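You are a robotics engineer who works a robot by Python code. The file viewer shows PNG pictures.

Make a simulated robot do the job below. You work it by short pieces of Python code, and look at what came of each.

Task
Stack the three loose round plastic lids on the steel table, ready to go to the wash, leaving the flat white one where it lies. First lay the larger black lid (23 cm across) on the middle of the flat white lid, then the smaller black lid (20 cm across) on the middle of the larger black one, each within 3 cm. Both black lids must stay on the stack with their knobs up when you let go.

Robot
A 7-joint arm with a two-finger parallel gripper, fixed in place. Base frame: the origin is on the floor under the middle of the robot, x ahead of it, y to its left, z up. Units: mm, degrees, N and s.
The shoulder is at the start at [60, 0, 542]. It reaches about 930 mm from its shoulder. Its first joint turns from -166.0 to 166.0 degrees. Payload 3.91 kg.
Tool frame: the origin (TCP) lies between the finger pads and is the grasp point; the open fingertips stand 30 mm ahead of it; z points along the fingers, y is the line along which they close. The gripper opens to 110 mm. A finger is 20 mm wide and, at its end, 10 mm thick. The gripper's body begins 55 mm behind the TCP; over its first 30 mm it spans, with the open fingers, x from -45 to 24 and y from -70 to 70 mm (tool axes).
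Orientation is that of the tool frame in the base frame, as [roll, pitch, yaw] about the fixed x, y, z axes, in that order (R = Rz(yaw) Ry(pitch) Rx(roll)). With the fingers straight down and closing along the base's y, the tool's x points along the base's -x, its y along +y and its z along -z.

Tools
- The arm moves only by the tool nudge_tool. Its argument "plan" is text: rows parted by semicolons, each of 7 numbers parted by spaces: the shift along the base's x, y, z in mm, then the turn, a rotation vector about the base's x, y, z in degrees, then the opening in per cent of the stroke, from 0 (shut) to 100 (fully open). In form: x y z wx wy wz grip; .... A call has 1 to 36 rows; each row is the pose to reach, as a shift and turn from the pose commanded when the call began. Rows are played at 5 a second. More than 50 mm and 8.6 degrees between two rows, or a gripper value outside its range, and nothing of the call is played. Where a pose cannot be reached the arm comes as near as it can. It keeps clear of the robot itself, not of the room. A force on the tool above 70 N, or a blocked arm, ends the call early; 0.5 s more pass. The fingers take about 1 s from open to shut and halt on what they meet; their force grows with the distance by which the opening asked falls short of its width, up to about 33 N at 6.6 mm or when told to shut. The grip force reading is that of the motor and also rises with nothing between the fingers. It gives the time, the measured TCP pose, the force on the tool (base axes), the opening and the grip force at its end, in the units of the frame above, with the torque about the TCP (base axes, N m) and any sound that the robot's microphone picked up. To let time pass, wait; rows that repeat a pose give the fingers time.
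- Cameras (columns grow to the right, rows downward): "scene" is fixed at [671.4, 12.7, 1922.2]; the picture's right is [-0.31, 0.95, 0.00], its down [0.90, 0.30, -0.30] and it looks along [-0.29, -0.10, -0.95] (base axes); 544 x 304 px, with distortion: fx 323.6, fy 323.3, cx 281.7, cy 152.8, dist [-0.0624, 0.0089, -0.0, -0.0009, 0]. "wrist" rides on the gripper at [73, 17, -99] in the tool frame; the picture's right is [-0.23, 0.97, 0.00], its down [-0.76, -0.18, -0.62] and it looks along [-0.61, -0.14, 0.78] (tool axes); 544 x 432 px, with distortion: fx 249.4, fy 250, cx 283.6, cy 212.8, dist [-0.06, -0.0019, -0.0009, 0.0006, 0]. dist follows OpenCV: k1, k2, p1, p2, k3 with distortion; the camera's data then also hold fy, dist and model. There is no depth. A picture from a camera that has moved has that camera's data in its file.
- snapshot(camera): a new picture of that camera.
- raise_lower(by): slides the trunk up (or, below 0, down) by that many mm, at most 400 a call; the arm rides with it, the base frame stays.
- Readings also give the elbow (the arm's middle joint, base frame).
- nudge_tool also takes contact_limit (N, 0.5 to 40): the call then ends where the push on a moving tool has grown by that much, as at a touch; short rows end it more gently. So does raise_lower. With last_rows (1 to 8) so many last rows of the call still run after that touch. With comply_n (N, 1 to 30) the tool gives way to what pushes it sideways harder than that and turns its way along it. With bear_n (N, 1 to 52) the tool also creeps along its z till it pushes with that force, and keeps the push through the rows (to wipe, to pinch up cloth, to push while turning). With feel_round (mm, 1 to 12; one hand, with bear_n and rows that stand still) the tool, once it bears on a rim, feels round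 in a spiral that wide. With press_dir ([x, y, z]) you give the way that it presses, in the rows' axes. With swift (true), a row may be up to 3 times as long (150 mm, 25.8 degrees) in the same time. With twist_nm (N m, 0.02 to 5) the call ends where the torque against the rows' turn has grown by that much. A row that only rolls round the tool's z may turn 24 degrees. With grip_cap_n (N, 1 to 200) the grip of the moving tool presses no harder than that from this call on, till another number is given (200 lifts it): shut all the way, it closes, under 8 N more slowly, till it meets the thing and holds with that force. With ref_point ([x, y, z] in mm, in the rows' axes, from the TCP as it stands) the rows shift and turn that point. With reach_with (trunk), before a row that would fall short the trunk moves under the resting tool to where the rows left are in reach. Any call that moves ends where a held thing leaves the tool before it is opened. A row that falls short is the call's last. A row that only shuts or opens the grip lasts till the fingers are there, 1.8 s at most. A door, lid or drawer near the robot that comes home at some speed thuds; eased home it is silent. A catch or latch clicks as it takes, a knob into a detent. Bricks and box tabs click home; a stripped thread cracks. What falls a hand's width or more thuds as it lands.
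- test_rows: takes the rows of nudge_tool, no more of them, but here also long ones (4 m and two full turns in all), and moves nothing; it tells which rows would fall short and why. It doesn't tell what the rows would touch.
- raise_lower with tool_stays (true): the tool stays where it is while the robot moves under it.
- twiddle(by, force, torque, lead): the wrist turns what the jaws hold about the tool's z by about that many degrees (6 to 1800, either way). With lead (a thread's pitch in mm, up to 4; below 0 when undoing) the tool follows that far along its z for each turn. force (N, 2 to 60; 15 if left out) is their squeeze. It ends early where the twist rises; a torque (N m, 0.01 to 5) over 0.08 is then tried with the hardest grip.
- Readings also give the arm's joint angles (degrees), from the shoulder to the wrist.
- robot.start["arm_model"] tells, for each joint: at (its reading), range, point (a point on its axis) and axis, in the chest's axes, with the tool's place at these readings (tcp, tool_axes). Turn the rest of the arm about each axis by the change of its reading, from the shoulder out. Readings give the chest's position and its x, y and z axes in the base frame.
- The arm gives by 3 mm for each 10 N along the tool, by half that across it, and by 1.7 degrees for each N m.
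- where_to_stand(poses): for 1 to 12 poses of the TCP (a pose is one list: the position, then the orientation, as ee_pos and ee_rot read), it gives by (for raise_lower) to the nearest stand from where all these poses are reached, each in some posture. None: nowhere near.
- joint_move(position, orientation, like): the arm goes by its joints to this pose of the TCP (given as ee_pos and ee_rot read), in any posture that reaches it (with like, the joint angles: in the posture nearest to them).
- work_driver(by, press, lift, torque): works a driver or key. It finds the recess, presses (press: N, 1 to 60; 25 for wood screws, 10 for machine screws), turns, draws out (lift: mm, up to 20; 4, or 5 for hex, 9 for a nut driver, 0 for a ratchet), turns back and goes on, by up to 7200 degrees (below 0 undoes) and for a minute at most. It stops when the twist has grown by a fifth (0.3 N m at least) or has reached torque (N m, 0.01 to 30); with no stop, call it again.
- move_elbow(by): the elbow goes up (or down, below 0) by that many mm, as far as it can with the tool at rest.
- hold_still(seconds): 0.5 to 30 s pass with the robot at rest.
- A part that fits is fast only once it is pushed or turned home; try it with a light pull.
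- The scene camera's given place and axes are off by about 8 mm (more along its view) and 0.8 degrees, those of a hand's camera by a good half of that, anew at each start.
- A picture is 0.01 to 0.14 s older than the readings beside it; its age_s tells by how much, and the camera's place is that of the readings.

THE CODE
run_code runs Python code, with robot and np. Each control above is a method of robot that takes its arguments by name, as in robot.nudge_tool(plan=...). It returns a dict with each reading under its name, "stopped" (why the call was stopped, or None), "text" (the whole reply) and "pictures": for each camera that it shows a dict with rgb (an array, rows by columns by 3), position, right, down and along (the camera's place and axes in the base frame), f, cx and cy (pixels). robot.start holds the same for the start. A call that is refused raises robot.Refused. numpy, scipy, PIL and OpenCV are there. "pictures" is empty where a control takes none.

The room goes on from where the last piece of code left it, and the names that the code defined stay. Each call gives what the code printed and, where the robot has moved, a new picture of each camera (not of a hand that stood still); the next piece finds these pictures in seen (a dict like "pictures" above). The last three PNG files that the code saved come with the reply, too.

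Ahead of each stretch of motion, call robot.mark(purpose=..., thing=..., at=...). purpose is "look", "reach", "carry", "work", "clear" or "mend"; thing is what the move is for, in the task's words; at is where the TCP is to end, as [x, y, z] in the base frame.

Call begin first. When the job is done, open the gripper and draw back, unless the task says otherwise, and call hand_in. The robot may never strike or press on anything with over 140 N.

Request:
begin()

```text
The code runs in /workdir/runs/start0.
time_s: 0.0
ee_pos: [166.0, -498.9, 828.8]
ee_rot: [-179.9, 0.0, -180.0]
ft_force: [0.2, 0.4, 0.2]
ft_torque: [0.04, 0.0, -0.02]
opening: 110.0
gripper_force: 0.0
joint angles: [77.9, 28.3, 0.0, 36.4, 0.0, 115.1, -77.9]
elbow: [102.4, -205.1, 854.6]
trunk travel left (down, up): [-97.0, 93.0]
chest position: [0.2, -1.5, 541.6]
chest axes: [[1.0, 0.0, -0.0002], [0.0, 1.0, 0.0018], [0.0002, -0.0018, 1.0]]
at 0 s; pictures: scene, wrist
```

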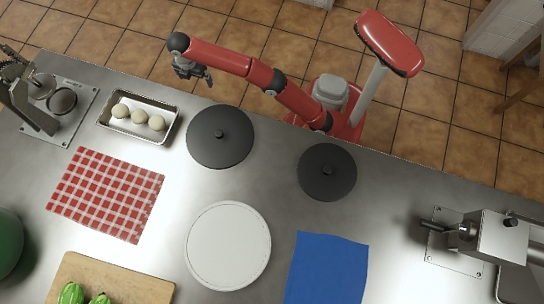

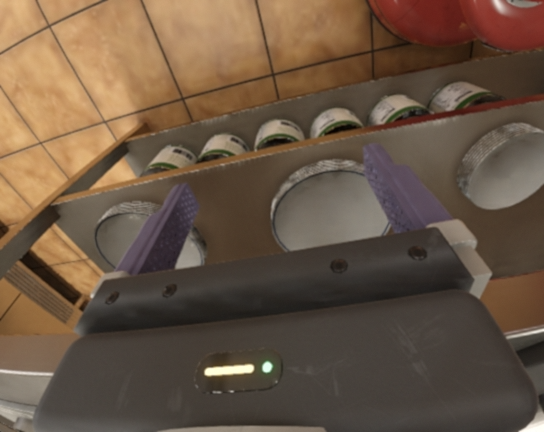

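```python
from PIL import Image
import cv2
s=robot.start
print({k:v for k,v in s.items() if k not in('pictures','text')})
for c,p in s['pictures'].items():
    print(c,{k:v for k,v in p.items() if k!='rgb'})
    im=Image.fromarray(p['rgb']); im.resize((im.width*3,im.height*3),Image.LANCZOS).save(f'{c}0.png')
```

```text
{'stopped': None, 'time_s': 0.0, 'ee_pos': [166.0, -498.9, 828.8], 'ee_rot': [-179.9, 0.0, -180.0], 'ft_force': [0.2, 0.4, 0.2], 'ft_torque': [0.04, 0.0, -0.02], 'opening': 110.0, 'gripper_force': 0.0, 'joint angles': [77.9, 28.3, 0.0, 36.4, 0.0, 115.1, -77.9], 'elbow': [102.4, -205.1, 854.6], 'trunk travel left (down, up)': [-97.0, 93.0], 'chest position': [0.2, -1.5, 541.6], 'chest axes': [[1.0, 0.0, -0.0002], [0.0, 1.0, 0.0018], [0.0002, -0.0018, 1.0]], 'arm_model': {'at': [77.93, 28.3, 0.02, 36.36, -0.01, 115.11, -77.92], 'range': [[-164.0, 164.0], [-84.0, 118.0], [-147.0, 147.0], [2.0, 147.0], [-164.0, 164.0], [-115.0, 115.0], [-172.0, 172.0]], 'point': [[59.9, 0.7, -167.3], [59.9, 1.0, 0.2], [71.0, -50.9, 99.2], [103.9, -204.8, 312.2], [121.4, -286.5, 394.1], [165.9, -494.0, 495.1], [165.9, -494.4, 425.1]], 'axis': [[0.0002, -0.0018, -1.0], [0.9779, 0.2091, -0.0002], [0.0989, -0.462, 0.8813], [0.9778, 0.2093, 0.0], [0.189, -0.883, 0.4297], [0.9779, 0.2093, -0.0002], [0.001, -0.0058, -1.0]], 'slides': [False, False, False, False, False, False, False], 'tcp': [166.1, -495.1, 290.1], 'tool_axes': [[-1.0, 0.0, -0.001], [0.0, 1.0, -0.0058], [0.001, -0.0058, -1.0]]}}
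scene {'position': array([ 671.4,   12.7, 1922.2]), 'right': array([-0.3149,  0.9491,  0.    ]), 'down': array([ 0.9047,  0.3002, -0.3024]), 'along': array([-0.287 , -0.0952, -0.9532]), 'f': 323.6, 'cx': 281.7, 'cy': 152.8, 'fy': 323.3, 'dist': array([-0.0624,  0.0089, -0.    , -0.0009,  0.    ]), 'model': 'radial', 'age_s': 0.09}
wrist {'position': array([  91.4, -480.6,  929.8]), 'right': array([ 0.2277,  0.9737, -0.0019]), 'down': array([ 0.7605, -0.1766,  0.6248]), 'along': array([ 0.6081, -0.1437, -0.7808]), 'f': 249.4, 'cx': 283.6, 'cy': 212.8, 'fy': 250.0, 'dist': array([-0.06  , -0.0019, -0.0009,  0.0006,  0.    ]), 'model': 'radial', 'age_s': 0.021}
at 0 s; pictures: scene0.png, wrist0.png
```

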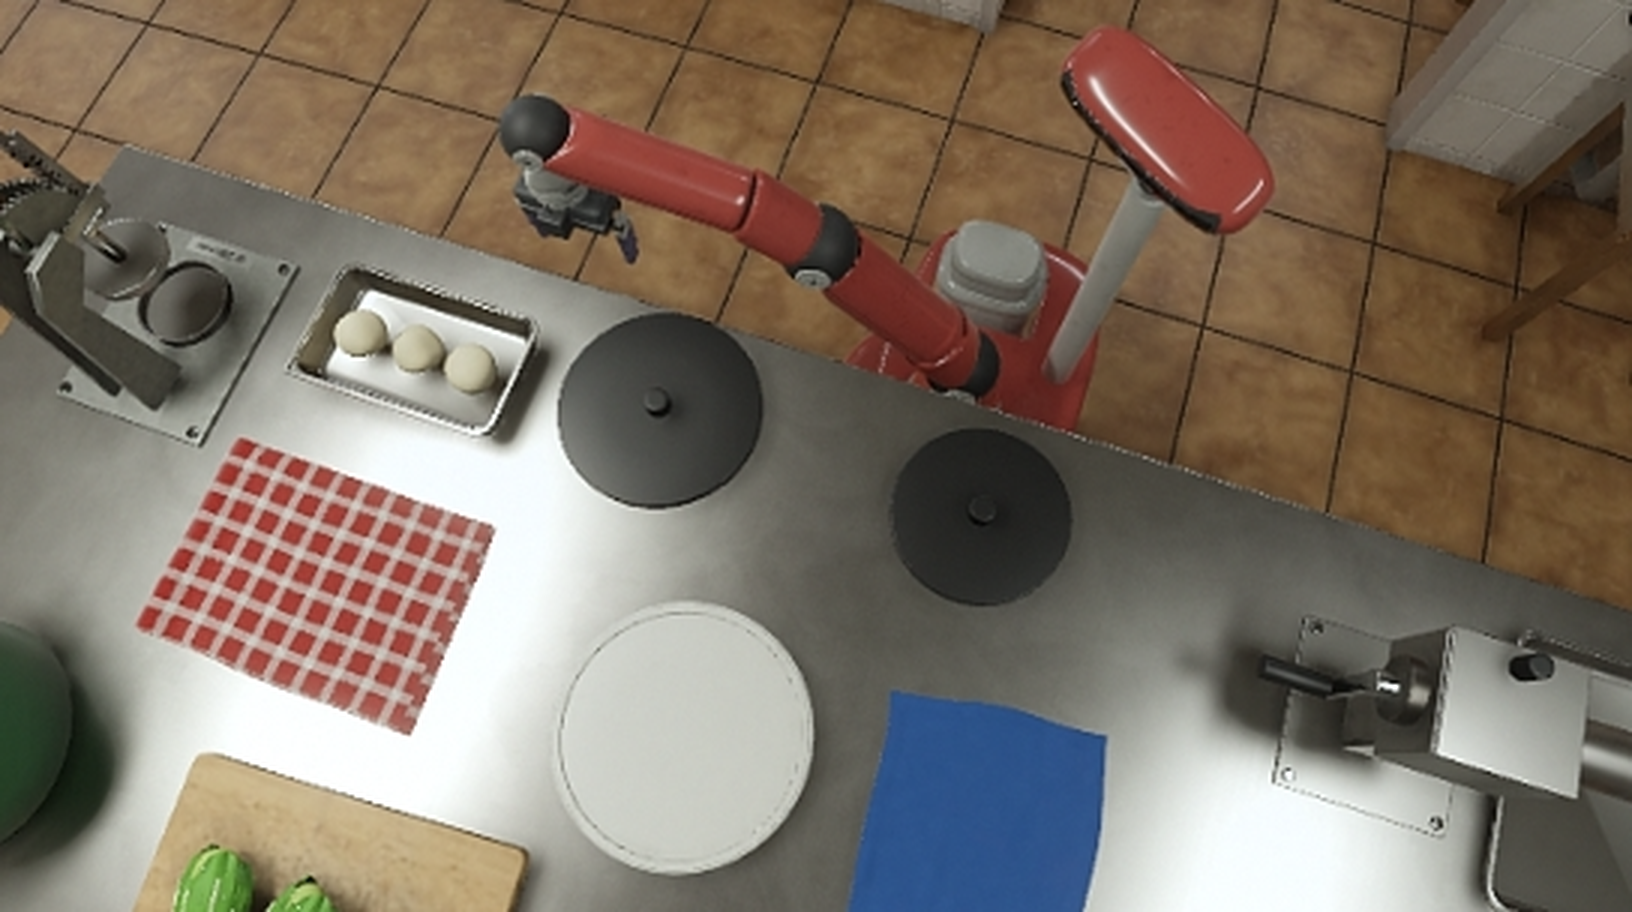

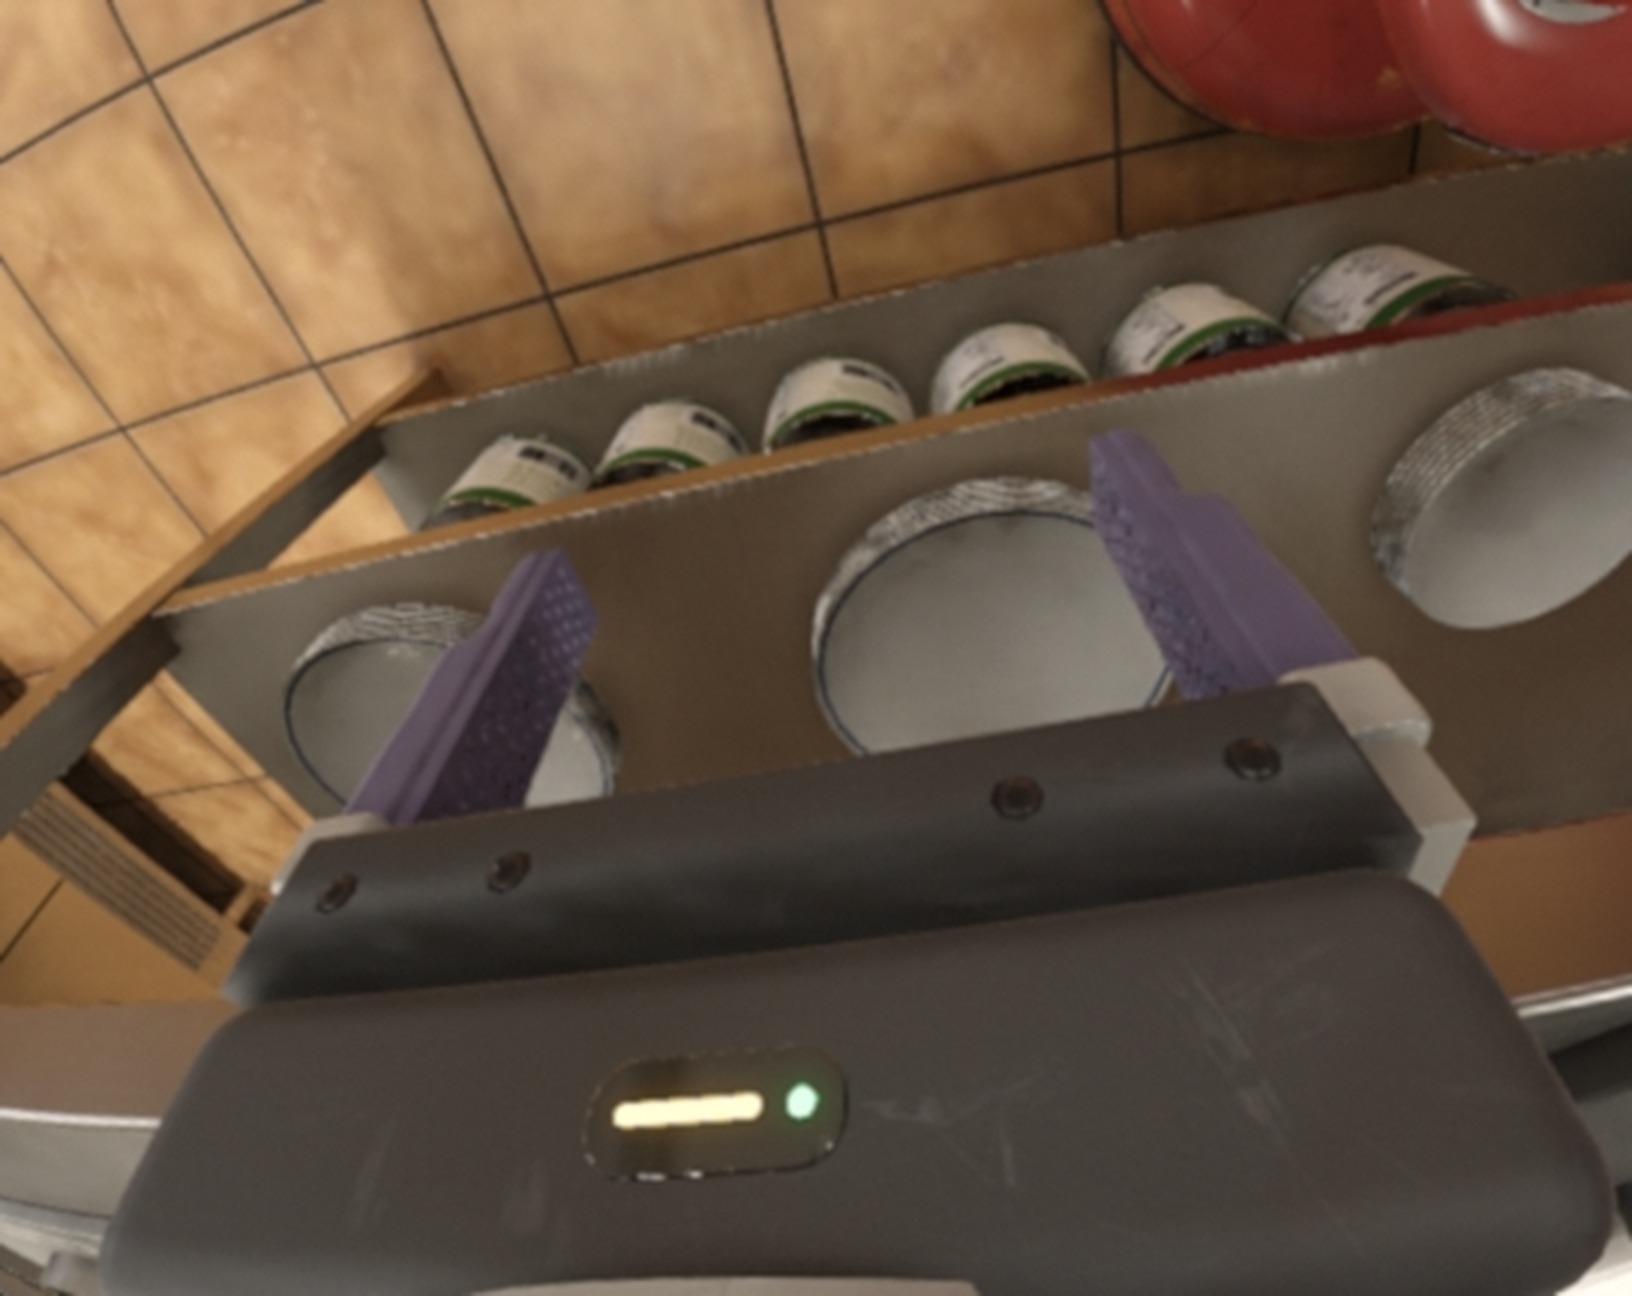

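```python
from scipy.optimize import least_squares
from scipy.ndimage import map_coordinates, gaussian_filter
from scipy.spatial.transform import Rotation as Rot
def Kof(p): return np.array([[p['f'],0,p['cx']],[0,p.get('fy',p['f']),p['cy']],[0,0,1.]])
def Rof(p): return np.array([p['right'],p['down'],p['along']]).T
def rays(p,uv):
    uv=np.array(uv,float).reshape(-1,1,2)
    n=cv2.undistortPointsIter(uv,Kof(p),np.array(p['dist'],float),None,None,(3,50,1e-9)).reshape(-1,2)
    d=np.c_[n,np.ones(len(n))]@Rof(p).T
    return d/np.linalg.norm(d,axis=1)[:,None]
def onz(p,uv,z):
    d=rays(p,uv); o=np.array(p['position']); t=(z-o[2])/d[:,2]
    return o+d*t[:,None]
def proj(p,X):
    X=(np.array(X,float).reshape(-1,3)-p['position'])@Rof(p)
    return cv2.projectPoints(X,np.zeros(3),np.zeros(3),Kof(p),np.array(p['dist'],float))[0].reshape(-1,2)
sc=s['pictures']['scene']
ims=[robot.snapshot(camera='scene')['pictures']['scene']['rgb'].astype(float) for i in range(4)]
S0=np.mean(ims+[sc['rgb'].astype(float)],0)
def crop(img,box,k,name,gam=1):
    a=(255*(np.clip(img,0,255)/255.)**gam).astype(np.uint8)
    im=Image.fromarray(a).crop(box); im=im.resize((im.width*k,im.height*k),Image.BICUBIC); im.save(name)
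crop(S0,(175,95,375,215),8,'a.png',0.6)
crop(S0,(175,190,285,300),8,'b.png',1.5)
def edge(img,c,r0,r1,sign,n=72):
    g=img.mean(2); out=[]
    for a in np.linspace(0,2*np.pi,n,endpoint=False):
        rr=np.arange(r0,r1,0.1)
        v=map_coordinates(g,[c[1]+rr*np.sin(a),c[0]+rr*np.cos(a)],order=3)
        dv=np.gradient(gaussian_filter(v,4))
        i=np.argmax(dv*sign if sign else abs(dv)); out.append([c[0]+rr[i]*np.cos(a),c[1]+rr[i]*np.sin(a)])
    return np.array(out)
def circ(P):
    f=lambda q:np.hypot(P[:,0]-q[0],P[:,1]-q[1])-q[2]
    r=least_squares(f,[*P[:,:2].mean(0),100],loss='cauchy',f_scale=1); return r.x,np.median(abs(f(r.x)))
E={'big':edge(S0,(219.7,136.3),29,38,1),'small':edge(S0,(327,172),26,34,1),'white':edge(S0,(228,245.3),41,49,-1)}
for z in (780,800,820,840,860,880,900):
    print(z,[(k,np.round(circ(onz(sc,e,z))[0],1),round(circ(onz(sc,e,z))[1],2)) for k,e in E.items()])
    print('   edge',onz(sc,[(41.5,48.3),(280,120),(543,202.5)],z).round(0).tolist())
```

```text
780 [('big', array([ 335.7, -345.2,  131.1]), np.float64(0.74)), ('small', array([343.1,  75.1, 111.5]), np.float64(0.39)), ('white', array([ 697.2, -176.7,  150.9]), np.float64(0.4))]
   edge [[204.0, -1232.0, 780.0], [204.0, -149.0, 780.0], [207.0, 873.0, 780.0]]
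800 [('big', array([ 341.6, -339. ,  128.8]), np.float64(0.73)), ('small', array([348.9,  74. , 109.6]), np.float64(0.38)), ('white', array([ 696.8, -173.4,  148.2]), np.float64(0.39))]
   edge [[212.0, -1210.0, 800.0], [213.0, -146.0, 800.0], [215.0, 858.0, 800.0]]
820 [('big', array([ 347.4, -332.7,  126.5]), np.float64(0.72)), ('small', array([354.6,  72.9, 107.6]), np.float64(0.38)), ('white', array([ 696.3, -170.1,  145.6]), np.float64(0.39))]
   edge [[221.0, -1188.0, 820.0], [221.0, -143.0, 820.0], [223.0, 843.0, 820.0]]
840 [('big', array([ 353.3, -326.4,  124.2]), np.float64(0.71)), ('small', array([360.4,  71.8, 105.7]), np.float64(0.37)), ('white', array([ 695.9, -166.8,  142.9]), np.float64(0.38))]
   edge [[229.0, -1167.0, 840.0], [229.0, -141.0, 840.0], [231.0, 828.0, 840.0]]
860 [('big', array([ 359.2, -320.2,  121.9]), np.float64(0.71)), ('small', array([366.1,  70.7, 103.7]), np.float64(0.37)), ('white', array([ 695.4, -163.5,  140.3]), np.float64(0.37))]
   edge [[237.0, -1145.0, 860.0], [237.0, -138.0, 860.0], [239.0, 812.0, 860.0]]
880 [('big', array([ 365.1, -313.9,  119.6]), np.float64(0.7)), ('small', array([371.9,  69.6, 101.8]), np.float64(0.36)), ('white', array([ 695. , -160.1,  137.6]), np.float64(0.37))]
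   edge [[245.0, -1123.0, 880.0], [245.0, -135.0, 880.0], [247.0, 797.0, 880.0]]
900 [('big', array([ 371. , -307.6,  117.3]), np.float64(0.69)), ('small', array([377.6,  68.5,  99.8]), np.float64(0.36)), ('white', array([ 694.5, -156.8,  135. ]), np.float64(0.36))]
   edge [[253.0, -1101.0, 900.0], [253.0, -132.0, 900.0], [256.0, 782.0, 900.0]]
at 0 s; pictures: a.png, b.png
```

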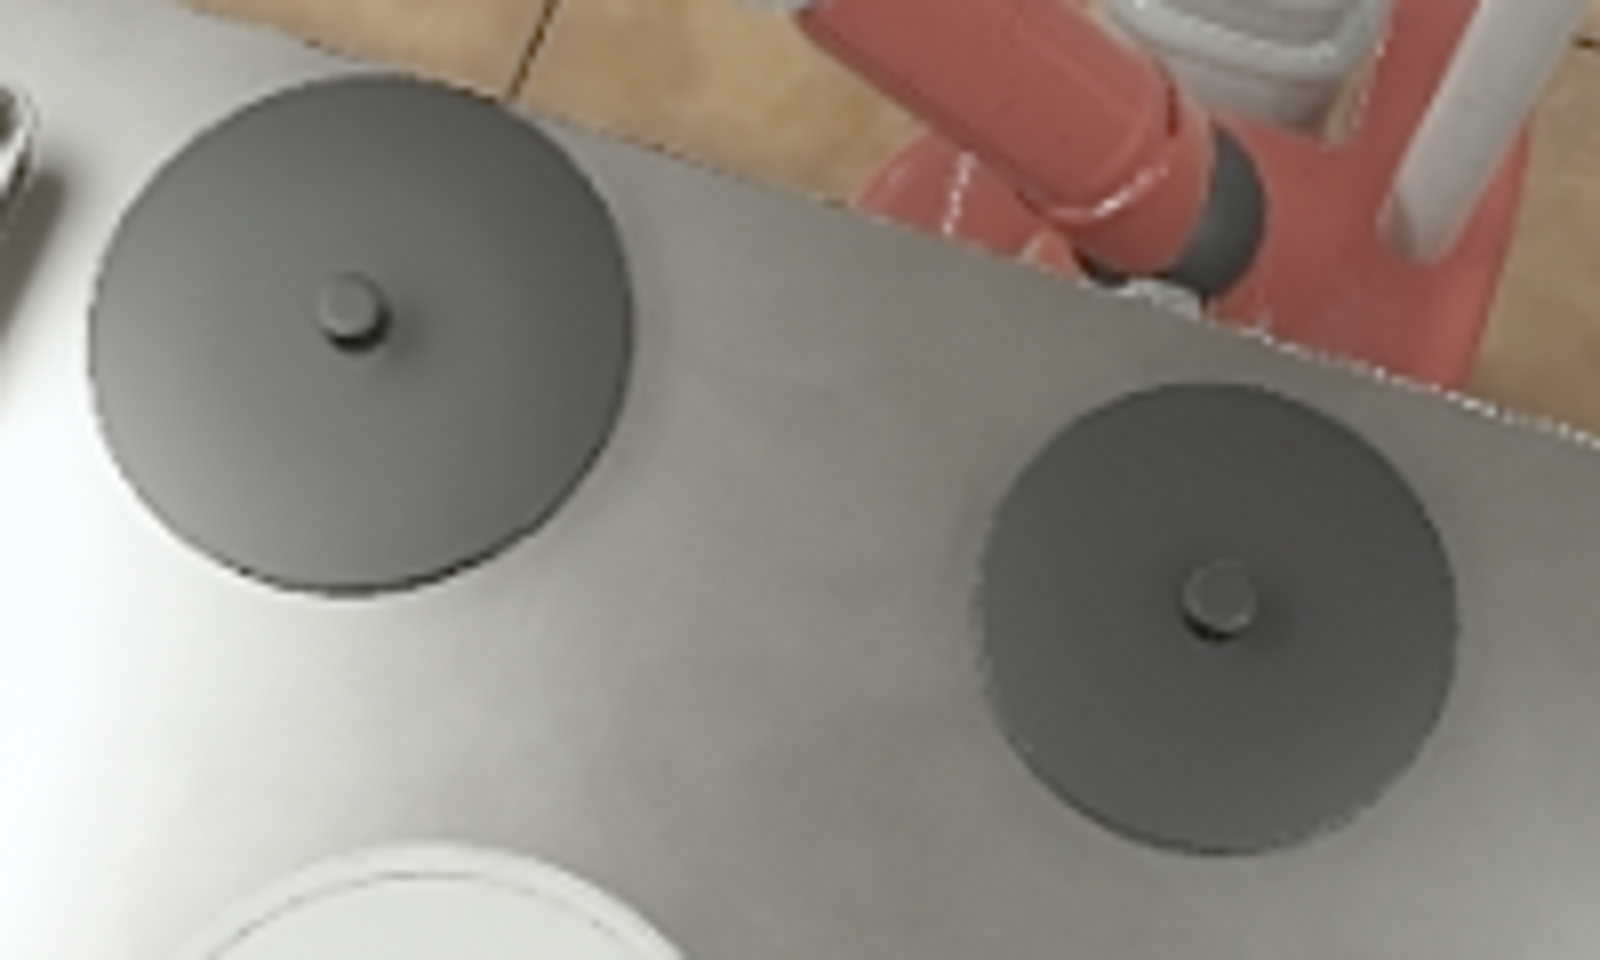

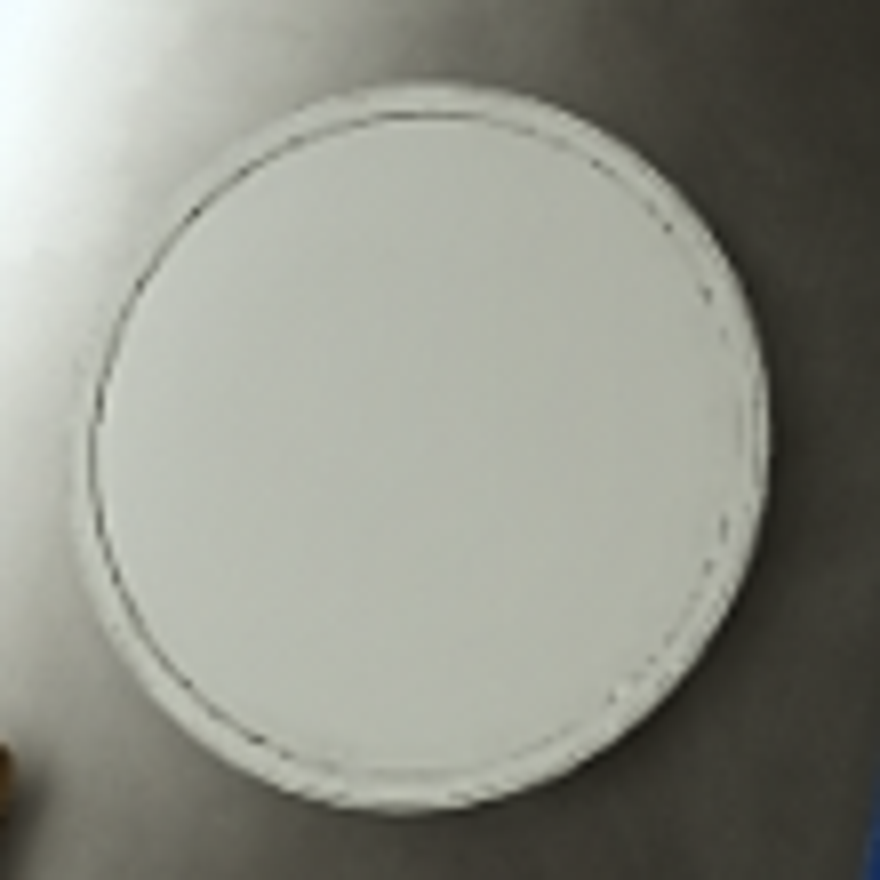

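```python
w0=s['pictures']['wrist']
for nm,uv in {'top':[(2,370.5),(45,373.5),(512,337.5),(541,331.5)],'low':[(2,335),(70,333),(495,278),(541,270)]}.items():
    d=rays(w0,uv)
    for x in (245,255,262):
        t=(x-w0['position'][0])/d[:,0]; print(nm,x,(w0['position']+d*t[:,None]).round(0).tolist())
# knobs
for nm,uv in {'big':(175+351/8-.5,95+305/8-.5),'small':(175+1221/8-.5,95+594/8-.5)}.items():
    for z in (920,930,940,950,960): print(nm,z,onz(sc,[uv],z).round(1))
def toolR(head,tilt):
    h=np.radians(head);t=np.radians(tilt)
    f=np.array([np.cos(h),np.sin(h),0]);u=np.array([0,0,1.])
    z=f*np.sin(t)-u*np.cos(t); x=f*np.cos(t)+u*np.sin(t)
    return np.c_[x,np.cross(z,x),z]
def eul(R): return Rot.from_matrix(R).as_euler('xyz',degrees=True)
for tilt in (0,30,45,55,65):
    for z in (960,1020):
        try: r=robot.where_to_stand(poses=[[695,-157,z,*eul(toolR(-30,tilt))]]); print(tilt,z,r['text'])
        except Exception as e: print(e)
crop(S0,(155,0,435,150),5,'a.png',0.8)
```

```text
top 245 [[245.0, -758.0, 875.0], [245.0, -702.0, 875.0], [245.0, -391.0, 875.0], [245.0, -374.0, 875.0]]
top 255 [[255.0, -776.0, 872.0], [255.0, -717.0, 871.0], [255.0, -385.0, 872.0], [255.0, -368.0, 872.0]]
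top 262 [[262.0, -789.0, 869.0], [262.0, -727.0, 869.0], [262.0, -381.0, 869.0], [262.0, -363.0, 869.0]]
low 245 [[245.0, -793.0, 842.0], [245.0, -700.0, 842.0], [245.0, -379.0, 838.0], [245.0, -349.0, 839.0]]
low 255 [[255.0, -814.0, 836.0], [255.0, -715.0, 836.0], [255.0, -372.0, 832.0], [255.0, -340.0, 833.0]]
low 262 [[262.0, -828.0, 832.0], [262.0, -725.0, 832.0], [262.0, -367.0, 828.0], [262.0, -334.0, 828.0]]
big 920 [[ 369.1 -309.2  920. ]]
big 930 [[ 372.1 -306.   930. ]]
big 940 [[ 375.1 -302.8  940. ]]
big 950 [[ 378.1 -299.6  950. ]]
big 960 [[ 381.1 -296.4  960. ]]
small 920 [[374.7  67.7 920. ]]
small 930 [[377.7  67.1 930. ]]
small 940 [[380.7  66.6 940. ]]
small 950 [[383.6  66.  950. ]]
small 960 [[386.6  65.5 960. ]]
0 960 by: None
0 1020 by: None
30 960 by: None
30 1020 by: None
45 960 by: None
45 1020 by: None
55 960 by: None
55 1020 by: None
65 960 by: None
65 1020 by: None
at 0 s; pictures: scene, wrist, a.png
```

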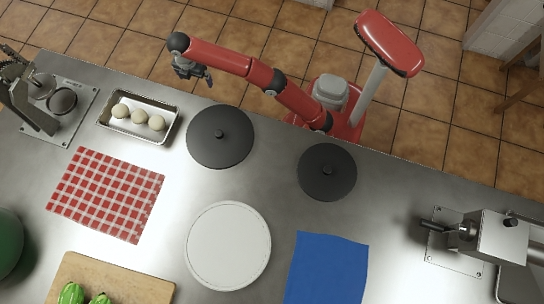

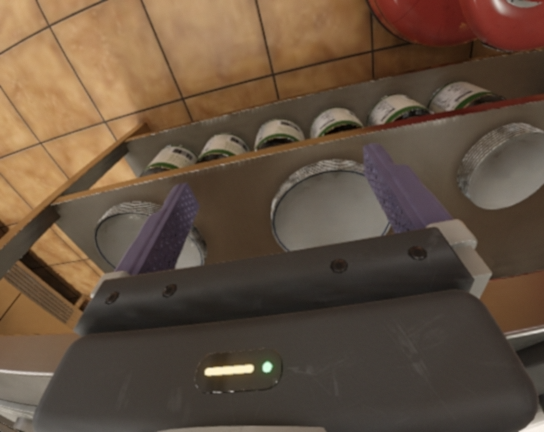

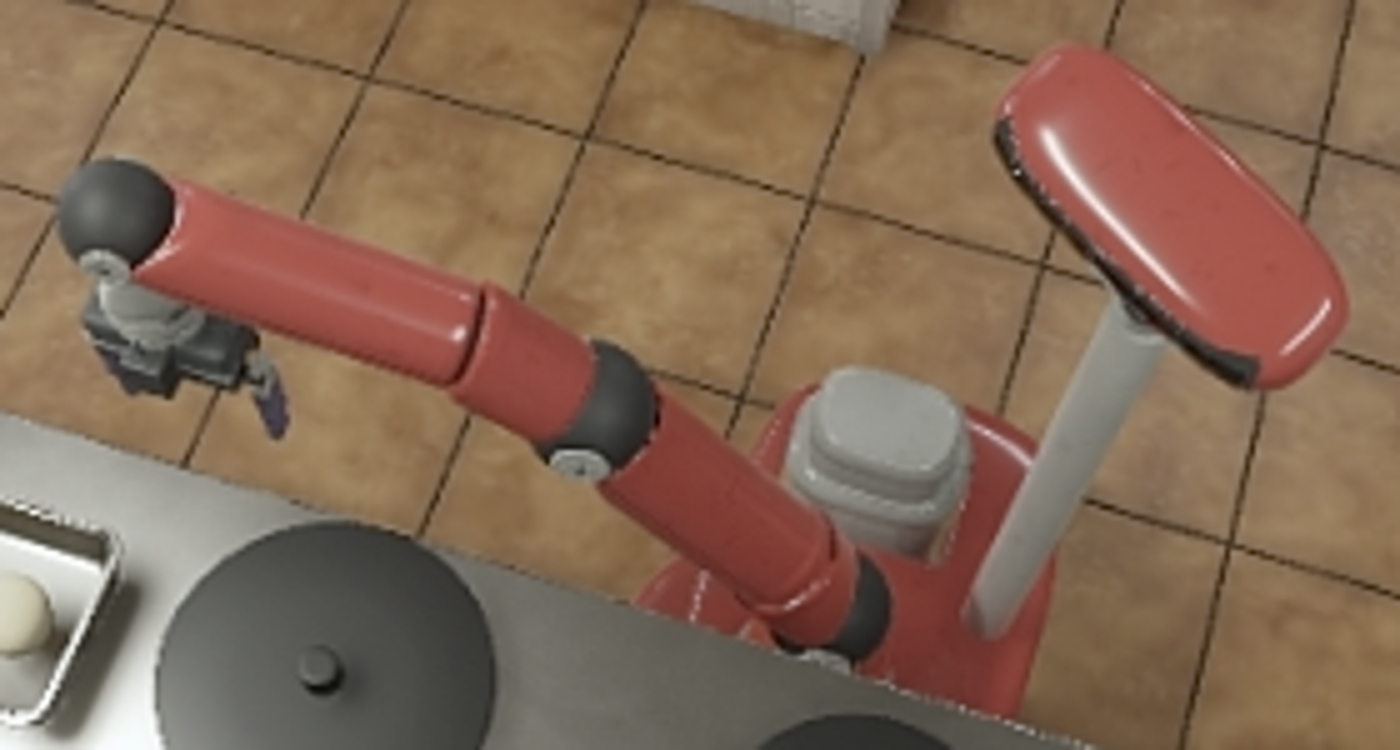

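```python
am=s['arm_model']; Q0=np.array(am['at']); PT=np.array(am['point']); AX=np.array(am['axis']); AX/=np.linalg.norm(AX,axis=1)[:,None]; RG=np.array(am['range'])
def fk(q,cz=541.6):
    R=np.eye(3);t=np.array([0.2,-1.5,cz]);pts=[];axs=[]
    for i in range(7):
        pts.append(R@PT[i]+t);axs.append(R@AX[i])
        Ri=Rot.from_rotvec(AX[i]*np.radians(q[i]-Q0[i])).as_matrix()
        t=t+R@(PT[i]-Ri@PT[i]);R=R@Ri
    return R@np.array(am['tcp'])+t,R@np.array(am['tool_axes']).T,np.array(pts),np.array(axs)
def ik(p,R,q0,cz,q3=None):
    def f(q):
        a,b,_,_=fk(q,cz)
        return np.r_[a-p,Rot.from_matrix(b@R.T).as_rotvec()*300,(q-q0)*0.002,0 if q3 is None else (q[2]-q3)*0.1]
    r=least_squares(f,np.clip(q0,RG[:,0]+.1,RG[:,1]-.1),bounds=(RG[:,0],RG[:,1]));return r.x,np.linalg.norm(r.fun[:6])
TZ=878;TX=243
def clear(q,cz):
    P=fk(q,cz)[2]; out=[]
    for a,b in ((1,3),(3,5)):
        L=P[a]+np.linspace(0,1,40)[:,None]*(P[b]-P[a])
        out.append(np.hypot(np.maximum(TX-L[:,0],0),np.maximum(L[:,2]-TZ,0)).min())
    return np.round(out)
for z in (950,1010):
  for tilt in (35,45,55,65):
    for head in (-25,-35,-50):
        q,e=ik(np.array([695,-160,z]),toolR(head,tilt),np.array([14,20,0,50,0,60,-150.]),634,0)
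        print(z,tilt,head,q.round(0),round(e,1),clear(q,634),robot.where_to_stand(poses=[[695,-160,z,*eul(toolR(head,tilt))]])['text'])
F=np.diag([-1,-1,1.])
for z in (930,960,1010):
  for tilt in (35,45,55,65,80):
    print('cam under',z,tilt,robot.where_to_stand(poses=[[695,-160,z,*eul(toolR(-14,tilt)@F)]])['text'])
```

```text
950 35 -25 [  12.   42.   -0.   12.   -7.   91. -169.] 0.6 [0. 7.] by: None
950 35 -35 [  10.   43.    0.   12.  -14.   92. -160.] 4.8 [0. 6.] by: None
950 35 -50 [   7.   44.   -0.   12.  -23.   95. -146.] 15.6 [0. 2.] by: None
950 45 -25 [  11.   25.   -0.   48.  -11.   63. -165.] 0.0 [34. 79.] by: None
950 45 -35 [   8.   27.   -0.   44.  -20.   68. -153.] 0.0 [21. 71.] by: None
950 45 -50 [   5.   34.   -0.   32.  -30.   80. -139.] 0.0 [ 0. 44.] by: None
950 55 -25 [  10.   19.   -0.   63.  -17.   46. -160.] 0.0 [ 68. 104.] by: None
950 55 -35 [   7.   21.   -0.   60.  -29.   52. -144.] 0.0 [56. 95.] by: None
950 55 -50 [   3.   26.   -0.   51.  -41.   65. -129.] 0.0 [26. 75.] by: None
950 65 -25 [  10.   14.   -0.   74.  -28.   31. -149.] 0.0 [ 89. 117.] by: 0.0
950 65 -35 [   6.   16.   -0.   71.  -43.   39. -131.] 0.0 [ 78. 110.] by: None
950 65 -50 [   2.   22.   -0.   63.  -55.   56. -116.] 0.0 [49. 90.] by: None
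1010 35 -25 [  12.   39.    0.   12.   -8.   91. -170.] 34.9 [ 0. 24.] by: None
1010 35 -35 [  10.   39.    0.   12.  -15.   92. -160.] 38.9 [ 0. 23.] by: None
1010 35 -50 [   7.   40.   -0.   12.  -23.   95. -147.] 49.3 [ 0. 19.] by: None
1010 45 -25 [  11.   39.    0.   12.  -10.   84. -169.] 5.8 [ 0. 24.] by: None
1010 45 -35 [   9.   39.    0.   12.  -18.   86. -160.] 10.9 [ 0. 22.] by: None
1010 45 -50 [   5.   40.   -0.   12.  -30.   89. -146.] 24.0 [ 0. 17.] by: None
1010 55 -25 [  10.   24.   -0.   44.  -14.   59. -164.] 0.0 [42. 84.] by: None
1010 55 -35 [   7.   27.   -0.   39.  -25.   65. -152.] 0.0 [26. 74.] by: None
1010 55 -50 [   3.   38.   -0.   19.  -37.   81. -142.] 0.0 [ 0. 29.] by: None
1010 65 -25 [  10.   17.   -0.   60.  -21.   41. -157.] 0.0 [ 76. 111.] by: None
1010 65 -35 [   6.   19.   -0.   56.  -36.   48. -141.] 0.0 [ 63. 100.] by: None
1010 65 -50 [   2.   26.   -0.   46.  -49.   64. -128.] 0.0 [27. 76.] by: None
cam under 930 35 by: None
cam under 930 45 by: None
cam under 930 55 by: None
cam under 930 65 by: 0.0
cam under 930 80 by: 0.0
cam under 960 35 by: None
cam under 960 45 by: None
cam under 960 55 by: None
cam under 960 65 by: None
cam under 960 80 by: 0.0
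cam under 1010 35 by: None
cam under 1010 45 by: None
cam under 1010 55 by: None
cam under 1010 65 by: None
cam under 1010 80 by: 0.0
at 0 s; pictures: scene, wrist
```

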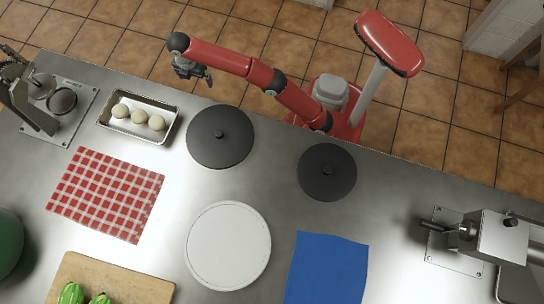

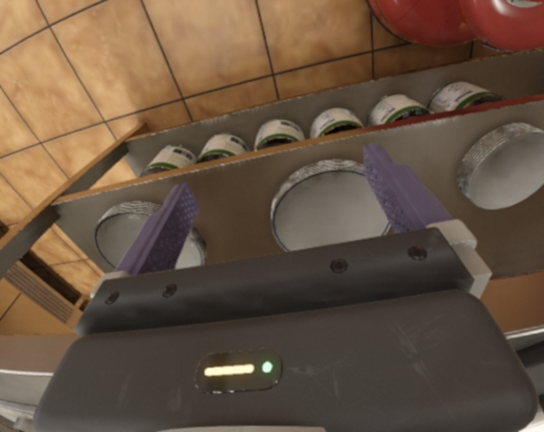

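```python
for nm,G,heads in (('big',[365,-314,905],(-50,-55,-60,-70)),('small',[372,70,905],(12,6,0,-10)),('white',[695,-160,920],(-20,-25,-30)),('white',[695,-160,990],(-20,-25,-30))):
  for tilt in (60,65):
    for head in heads:
        R=toolR(head,tilt);p=np.array(G)-15*R[:,2]
        az=-np.degrees(np.arctan2(G[1],G[0]-60))
        q,e=ik(p,R,np.array([az,0,0,80,0,40,-150.]),634,0)
        print(nm,G[2],tilt,head,q.round(0),round(e,1),clear(q,634),fk(q,634)[2][3].round(0),fk(q,634)[2][5].round(0))
for z in (500,600,700,800): print('column',onz(sc,[(332,84)],z).round(0))
for z in (900,1000,1100,1200): print('head',onz(sc,[(389,43),(357,22),(405,76)],z).round(0).tolist())
# hand outline
Rt=Rot.from_euler('xyz',s['ee_rot'],degrees=True).as_matrix();pt=np.array(s['ee_pos'])
k=14;box=(158,25,225,95)
a=np.array(Image.fromarray((255*(S0/255)**.7).astype(np.uint8)).crop(box).resize((67*k,70*k),Image.BICUBIC))
def dr(P,c):
    uv=(proj(sc,pt+np.array(P)@Rt.T)+.5-box[:2])*k; cv2.polylines(a,[uv.astype(np.int32)],True,c,1)
for z,c in((-55,(0,255,0)),(-85,(255,255,0)),(-115,(0,255,255))): dr([[-45,-70,z],[24,-70,z],[24,70,z],[-45,70,z]],c)
dr([[-10,55,30],[10,55,30],[10,65,30],[-10,65,30]],(255,0,0));dr([[0,0,-205],[0,0,0]],(255,255,255))
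Image.fromarray(a).save('a.png')
```

```text
big 905 60 -50 [  43.  -21.    0.  114.  -14.   28. -164.] 0.0 [183. 137.] [-13.  67. 997.] [ 243. -168. 1015.]
big 905 60 -55 [  39.  -21.    0.  114.  -28.   31. -147.] 0.0 [183. 136.] [-14.  60. 998.] [ 256. -158. 1015.]
big 905 60 -60 [  35.  -20.    0.  113.  -39.   35. -134.] 0.0 [183. 135.] [ -13.   52. 1000.] [ 270. -149. 1015.]
big 905 60 -70 [  29.  -17.    0.  111.  -51.   46. -116.] 0.0 [183. 135.] [  -3.   36. 1003.] [ 300. -135. 1015.]
big 905 65 -50 [  42.  -23.    0.  118.  -20.   21. -158.] 0.0 [183. 120.] [-20.  73. 994.] [ 237. -161.  998.]
big 905 65 -55 [  38.  -22.    0.  118.  -38.   25. -137.] 0.0 [183. 120.] [-22.  65. 996.] [ 251. -151.  998.]
big 905 65 -60 [  35.  -21.    0.  117.  -49.   31. -123.] 0.0 [183. 120.] [-21.  56. 997.] [ 265. -141.  998.]
big 905 65 -70 [  28.  -18.    0.  115.  -61.   44. -107.] 0.0 [183. 120.] [ -10.   37. 1002.] [ 297. -127.  998.]
small 905 60 12 [ -18.  -40.   -2.  125.   -8.   36. -172.] 0.0 [183. 149.] [-141.  -67.  945.] [ 186.   31. 1015.]
small 905 60 6 [ -22.  -39.    0.  125.  -23.   38. -153.] 0.0 [183. 150.] [-133.  -79.  947.] [ 183.   50. 1015.]
small 905 60 0 [ -30.  -38.    0.  124.  -38.   45. -135.] 0.0 [183. 150.] [-115. -100.  952.] [ 181.   70. 1015.]
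small 905 60 -10 [ -39.  -35.    0.  123.  -52.   57. -115.] 0.0 [183. 149.] [ -81. -116.  964.] [ 184.  103. 1015.]
small 905 65 12 [ -17.  -42.   -1.  128.   -8.   29. -172.] 0.0 [183. 137.] [-153.  -65.  938.] [177.  29. 998.]
small 905 65 6 [ -23.  -41.    0.  128.  -30.   33. -147.] 0.0 [183. 139.] [-141.  -86.  940.] [174.  49. 998.]
small 905 65 0 [ -32.  -40.    0.  128.  -46.   41. -127.] 0.0 [183. 139.] [-120. -111.  946.] [173.  70. 998.]
small 905 65 -10 [ -42.  -36.    0.  126.  -59.   56. -108.] 0.0 [183. 138.] [ -81. -127.  959.] [176. 105. 998.]
white 920 60 -20 [  12.   13.   -0.   77.  -14.   31. -164.] 0.0 [ 97. 120.] [178. -24. 991.] [ 516.  -95. 1030.]
white 920 60 -25 [  10.   13.   -0.   76.  -24.   34. -152.] 0.0 [ 94. 118.] [182. -21. 990.] [ 522.  -79. 1030.]
white 920 60 -30 [   8.   14.   -0.   75.  -33.   37. -142.] 0.0 [ 89. 116.] [188. -18. 988.] [ 530.  -65. 1030.]
white 920 65 -20 [  12.   11.   -0.   82.  -19.   23. -158.] 0.0 [106. 120.] [168. -22. 994.] [ 508.  -92. 1013.]
white 920 65 -25 [   9.   12.   -0.   81.  -33.   27. -143.] 0.0 [102. 119.] [172. -19. 993.] [ 514.  -76. 1013.]
white 920 65 -30 [   7.   13.   -0.   80.  -42.   31. -132.] 0.0 [ 97. 117.] [178. -15. 991.] [ 522.  -60. 1013.]
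white 990 60 -20 [  12.   16.    0.   61.  -10.   44. -168.] 0.0 [ 83. 116.] [195. -28. 984.] [ 516.  -95. 1100.]
white 990 60 -25 [  10.   16.   -0.   60.  -18.   46. -159.] 0.0 [ 79. 113.] [200. -24. 983.] [ 522.  -79. 1100.]
white 990 60 -30 [   8.   17.   -0.   59.  -26.   49. -151.] 0.0 [ 73. 109.] [207. -20. 980.] [ 530.  -65. 1100.]
white 990 65 -20 [  12.   13.    0.   68.  -13.   35. -165.] 0.0 [ 96. 125.] [179. -24. 990.] [ 508.  -92. 1083.]
white 990 65 -25 [   9.   14.   -0.   67.  -23.   38. -154.] 0.0 [ 92. 123.] [184. -21. 989.] [ 514.  -76. 1083.]
white 990 65 -30 [   7.   15.   -0.   65.  -32.   41. -145.] 0.0 [ 87. 119.] [191. -17. 987.] [ 522.  -60. 1083.]
column [[-176.   -5.  500.]]
column [[-117.   -4.  600.]]
column [[-57.  -3. 700.]]
column [[  3.  -1. 800.]]
head [[-177.0, 158.0, 900.0], [-232.0, 20.0, 900.0], [-56.0, 244.0, 900.0]]
head [[-94.0, 144.0, 1000.0], [-143.0, 19.0, 1000.0], [15.0, 221.0, 1000.0]]
head [[-11.0, 130.0, 1100.0], [-55.0, 18.0, 1100.0], [86.0, 199.0, 1100.0]]
head [[72.0, 116.0, 1200.0], [33.0, 18.0, 1200.0], [158.0, 176.0, 1200.0]]
at 0 s; pictures: a.png
```

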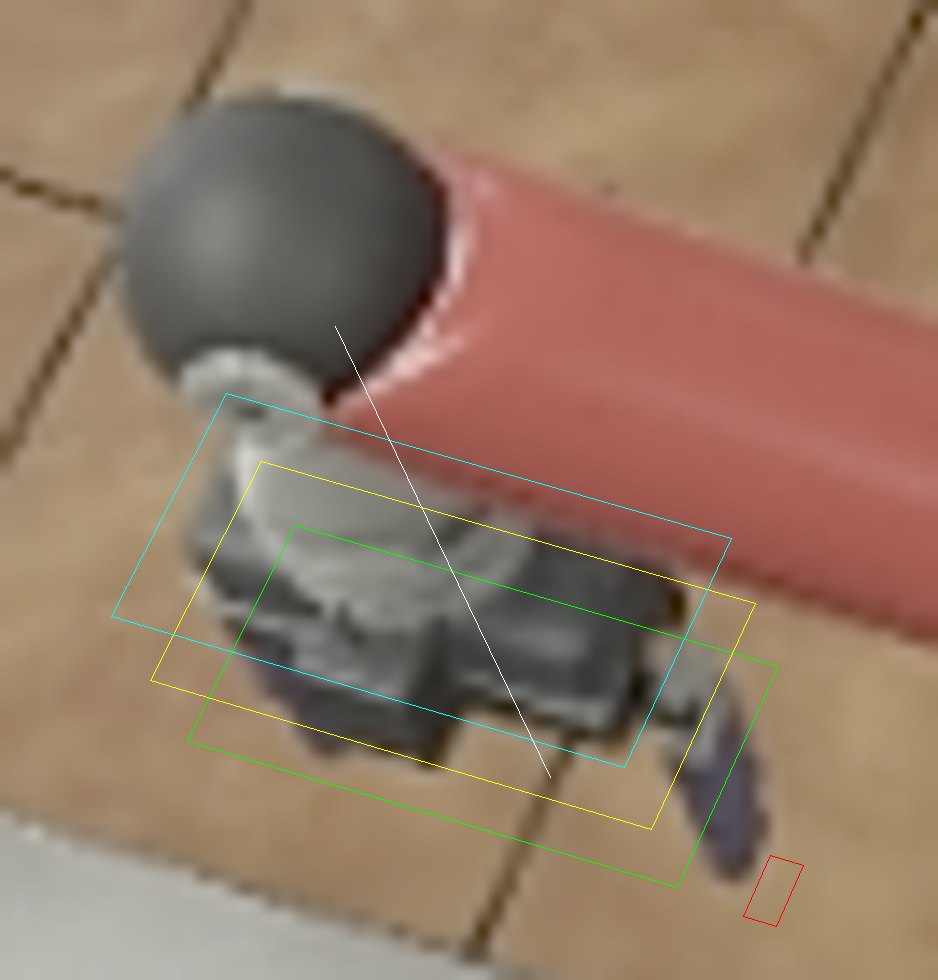

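```python
from scipy.interpolate import CubicSpline, PchipInterpolator
def show(r): print({k:v for k,v in r.items() if k not in('pictures','text','chest axes')})
robot.mark(purpose='reach',thing='larger black lid',at=[335,-243,995])
r=robot.raise_lower(by=92); show(r)
CP=np.array(r['ee_pos']); CR=Rot.from_euler('xyz',r['ee_rot'],degrees=True).as_matrix()
def rows(poses):
    return '; '.join(' '.join(f'{v:.2f}' for v in (*(p-CP),*Rot.from_matrix(R@CR.T).as_rotvec(degrees=True),g)) for p,R,g in poses)
def ease(n,a=0.2):
    t=(np.arange(n)+.5)/n; v=np.minimum(1,np.minimum(t,1-t)/a); return np.cumsum(v)/v.sum()
def bez(P,u):
    P=[np.array(p,float) for p in P]
    while len(P)>1: P=[a+(b-a)*u for a,b in zip(P,P[1:])]
    return P[0]
path=[(bez([CP,[175,-470,1000],[270,-330,1015],[335,-243,995]],u),toolR(180+125*u,62*u**1.5),100-40*u) for u in ease(22,.15)]
print(robot.test_rows(plan=rows(path))['text'])
q=np.array(r['joint angles'])
for p,R,g in path[::2]+path[-1:]:
    q,e=ik(p,R,q,634); print(p.round(0),q.round(0),round(e,1),clear(q,634),fk(q,634)[2][3].round(0))
```

```text
{'stopped': None, 'time_s': 1.6, 'ee_pos': [166.8, -498.8, 921.7], 'ee_rot': [-179.9, 0.0, -180.0], 'ft_force': [-0.3, 0.6, -0.2], 'ft_torque': [0.01, 0.02, 0.02], 'opening': 110.0, 'gripper_force': 0.1, 'joint angles': [77.9, 28.4, -0.1, 36.4, 0.0, 115.1, -78.0], 'elbow': [102.5, -208.1, 946.6], 'trunk travel left (down, up)': [-189.0, 1.0], 'chest position': [1.2, -0.1, 634.3]}
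would fall short: row 2, 3, 4, 5, 6, 7 (row 2: joint 6 at its end (1 is at the shoulder); short by 6.0 mm and 3.0 degrees; another posture of the arm reaches the last pose; with reach_with the robot looks for a place from which the rows are in reach)
[ 167. -498.  924.] [ 78.  28.  -0.  36.   0. 115. -79.] 1.7 [147. 154.] [ 105. -207.  946.]
[ 170. -491.  938.] [ 76.  27.  -3.  37.   0. 115. -87.] 8.2 [144. 154.] [ 108. -196.  952.]
[ 179. -473.  958.] [  69.   24.  -11.   39.    0.  115. -101.] 12.5 [135. 147.] [ 121. -177.  961.]
[ 192. -451.  974.] [  58.   22.  -23.   40.    0.  115. -115.] 6.8 [122. 138.] [ 139. -155.  968.]
[ 210. -423.  986.] [  52.   17.  -21.   45.   -8.  111. -124.] 0.0 [126. 148.] [ 137. -120.  982.]
[ 230. -393.  995.] [  45.    8.  -17.   56.  -16.  103. -129.] 0.0 [144. 175.] [117. -71. 999.]
[ 252. -360. 1001.] [  39.   -0.  -11.   67.  -23.   94. -132.] 0.0 [167. 203.] [  84.  -29. 1009.]
[ 275. -327. 1003.] [  35.   -8.   -6.   78.  -28.   84. -135.] 0.0 [183. 220.] [  45.    5. 1010.]
[ 298. -294. 1002.] [  32.  -16.   -3.   88.  -31.   73. -137.] 0.0 [183. 224.] [   5.   32. 1005.]
[ 320. -263.  999.] [  28.  -23.   -2.   99.  -34.   59. -140.] 0.0 [183. 217.] [-36.  50. 994.]
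[ 333. -245.  995.] [  26.  -26.   -2.  105.  -35.   49. -142.] 0.0 [183. 206.] [-60.  56. 986.]
[ 335. -243.  995.] [  25.  -27.   -2.  105.  -35.   48. -142.] 0.0 [183. 205.] [-63.  57. 985.]
at 2 s; pictures: scene, wrist
```

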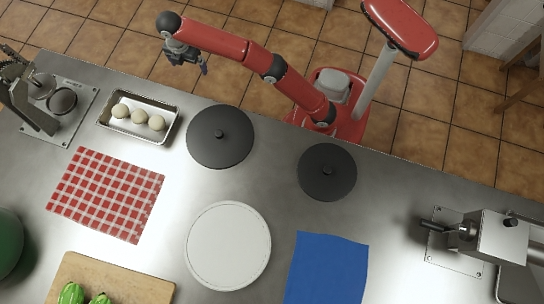

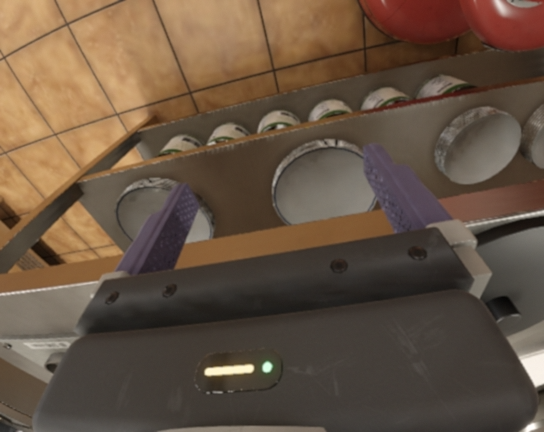

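```python
def snap(c,n=4):
    ps=[robot.snapshot(camera=c)['pictures'][c] for i in range(n)]
    p=dict(ps[-1]); p['img']=np.mean([x['rgb'].astype(float) for x in ps],0); return p
w1=snap('wrist'); s1=snap('scene')
crop(w1['img'],(454,195,544,355),8,'a.png',0.7)
Rz=lambda a:Rot.from_euler('z',a,degrees=True).as_matrix()
path=[(bez([CP,[190,-455,975],[275,-330,1010],[335,-243,995]],u),toolR(-78+23*u,62*u)@Rz(102*(1-u)),100-40*u) for u in ease(21,.15)]
print((toolR(-78,0)@Rz(102)).round(2))
print(robot.test_rows(plan=rows(path))['text'])
q=np.array(r['joint angles'])
for p,R,g in path[::2]:
    q,e=ik(p,R,q,634); print(p.round(0),q.round(0),round(e,1),clear(q,634),fk(q,634)[2][3].round(0))
print(max(Rot.from_matrix(a[1]@b[1].T).magnitude()*57.3 for a,b in zip(path,path[1:])))
```

```text
[[-1. -0.  0.]
 [-0.  1.  0.]
 [ 0.  0. -1.]]
would fall short: row 18, 19, 20, 21 (row 18: the arm would meet the robot's body; short by 19.0 mm and 7.0 degrees; another posture of the arm reaches the last pose; with reach_with the robot looks for a place from which the rows are in reach)
[ 167. -498.  923.] [ 78.  28.   0.  37.  -0. 115. -79.] 0.0 [147. 155.] [ 104. -206.  946.]
[ 174. -487.  934.] [ 78.  23.   2.  43.  -1. 109. -87.] 0.0 [153. 168.] [  99. -177.  964.]
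[ 186. -465.  950.] [ 78.  15.   4.  53.  -1. 100. -98.] 0.0 [161. 186.] [  91. -130.  986.]
[ 203. -440.  964.] [  77.    7.    6.   62.   -1.   92. -109.] 0.0 [167. 201.] [  83.  -83. 1001.]
[ 222. -411.  976.] [  76.    0.    7.   70.    0.   84. -121.] 0.0 [174. 213.] [  74.  -37. 1009.]
[ 242. -379.  986.] [  73.   -7.    8.   78.    1.   76. -131.] 0.0 [181. 222.] [  64.    7. 1010.]
[ 265. -346.  993.] [  70.  -13.    9.   85.    0.   68. -141.] 0.0 [183. 226.] [  50.   46. 1007.]
[ 287. -313.  997.] [  66.  -19.   10.   91.   -1.   61. -149.] 0.0 [183. 225.] [  32.   80. 1001.]
[ 309. -280.  998.] [  62.  -24.   12.   98.   -3.   52. -157.] 0.0 [183. 217.] [ 13. 106. 992.]
[ 329. -252.  996.] [  59.  -27.   14.  103.   -6.   45. -162.] 0.0 [183. 204.] [ -4. 125. 983.]
[ 335. -243.  995.] [  58.  -29.   15.  105.   -7.   42. -164.] 0.0 [183. 199.] [ -9. 131. 980.]
7.807375853549443
at 2 s; pictures: scene, wrist, a.png
```

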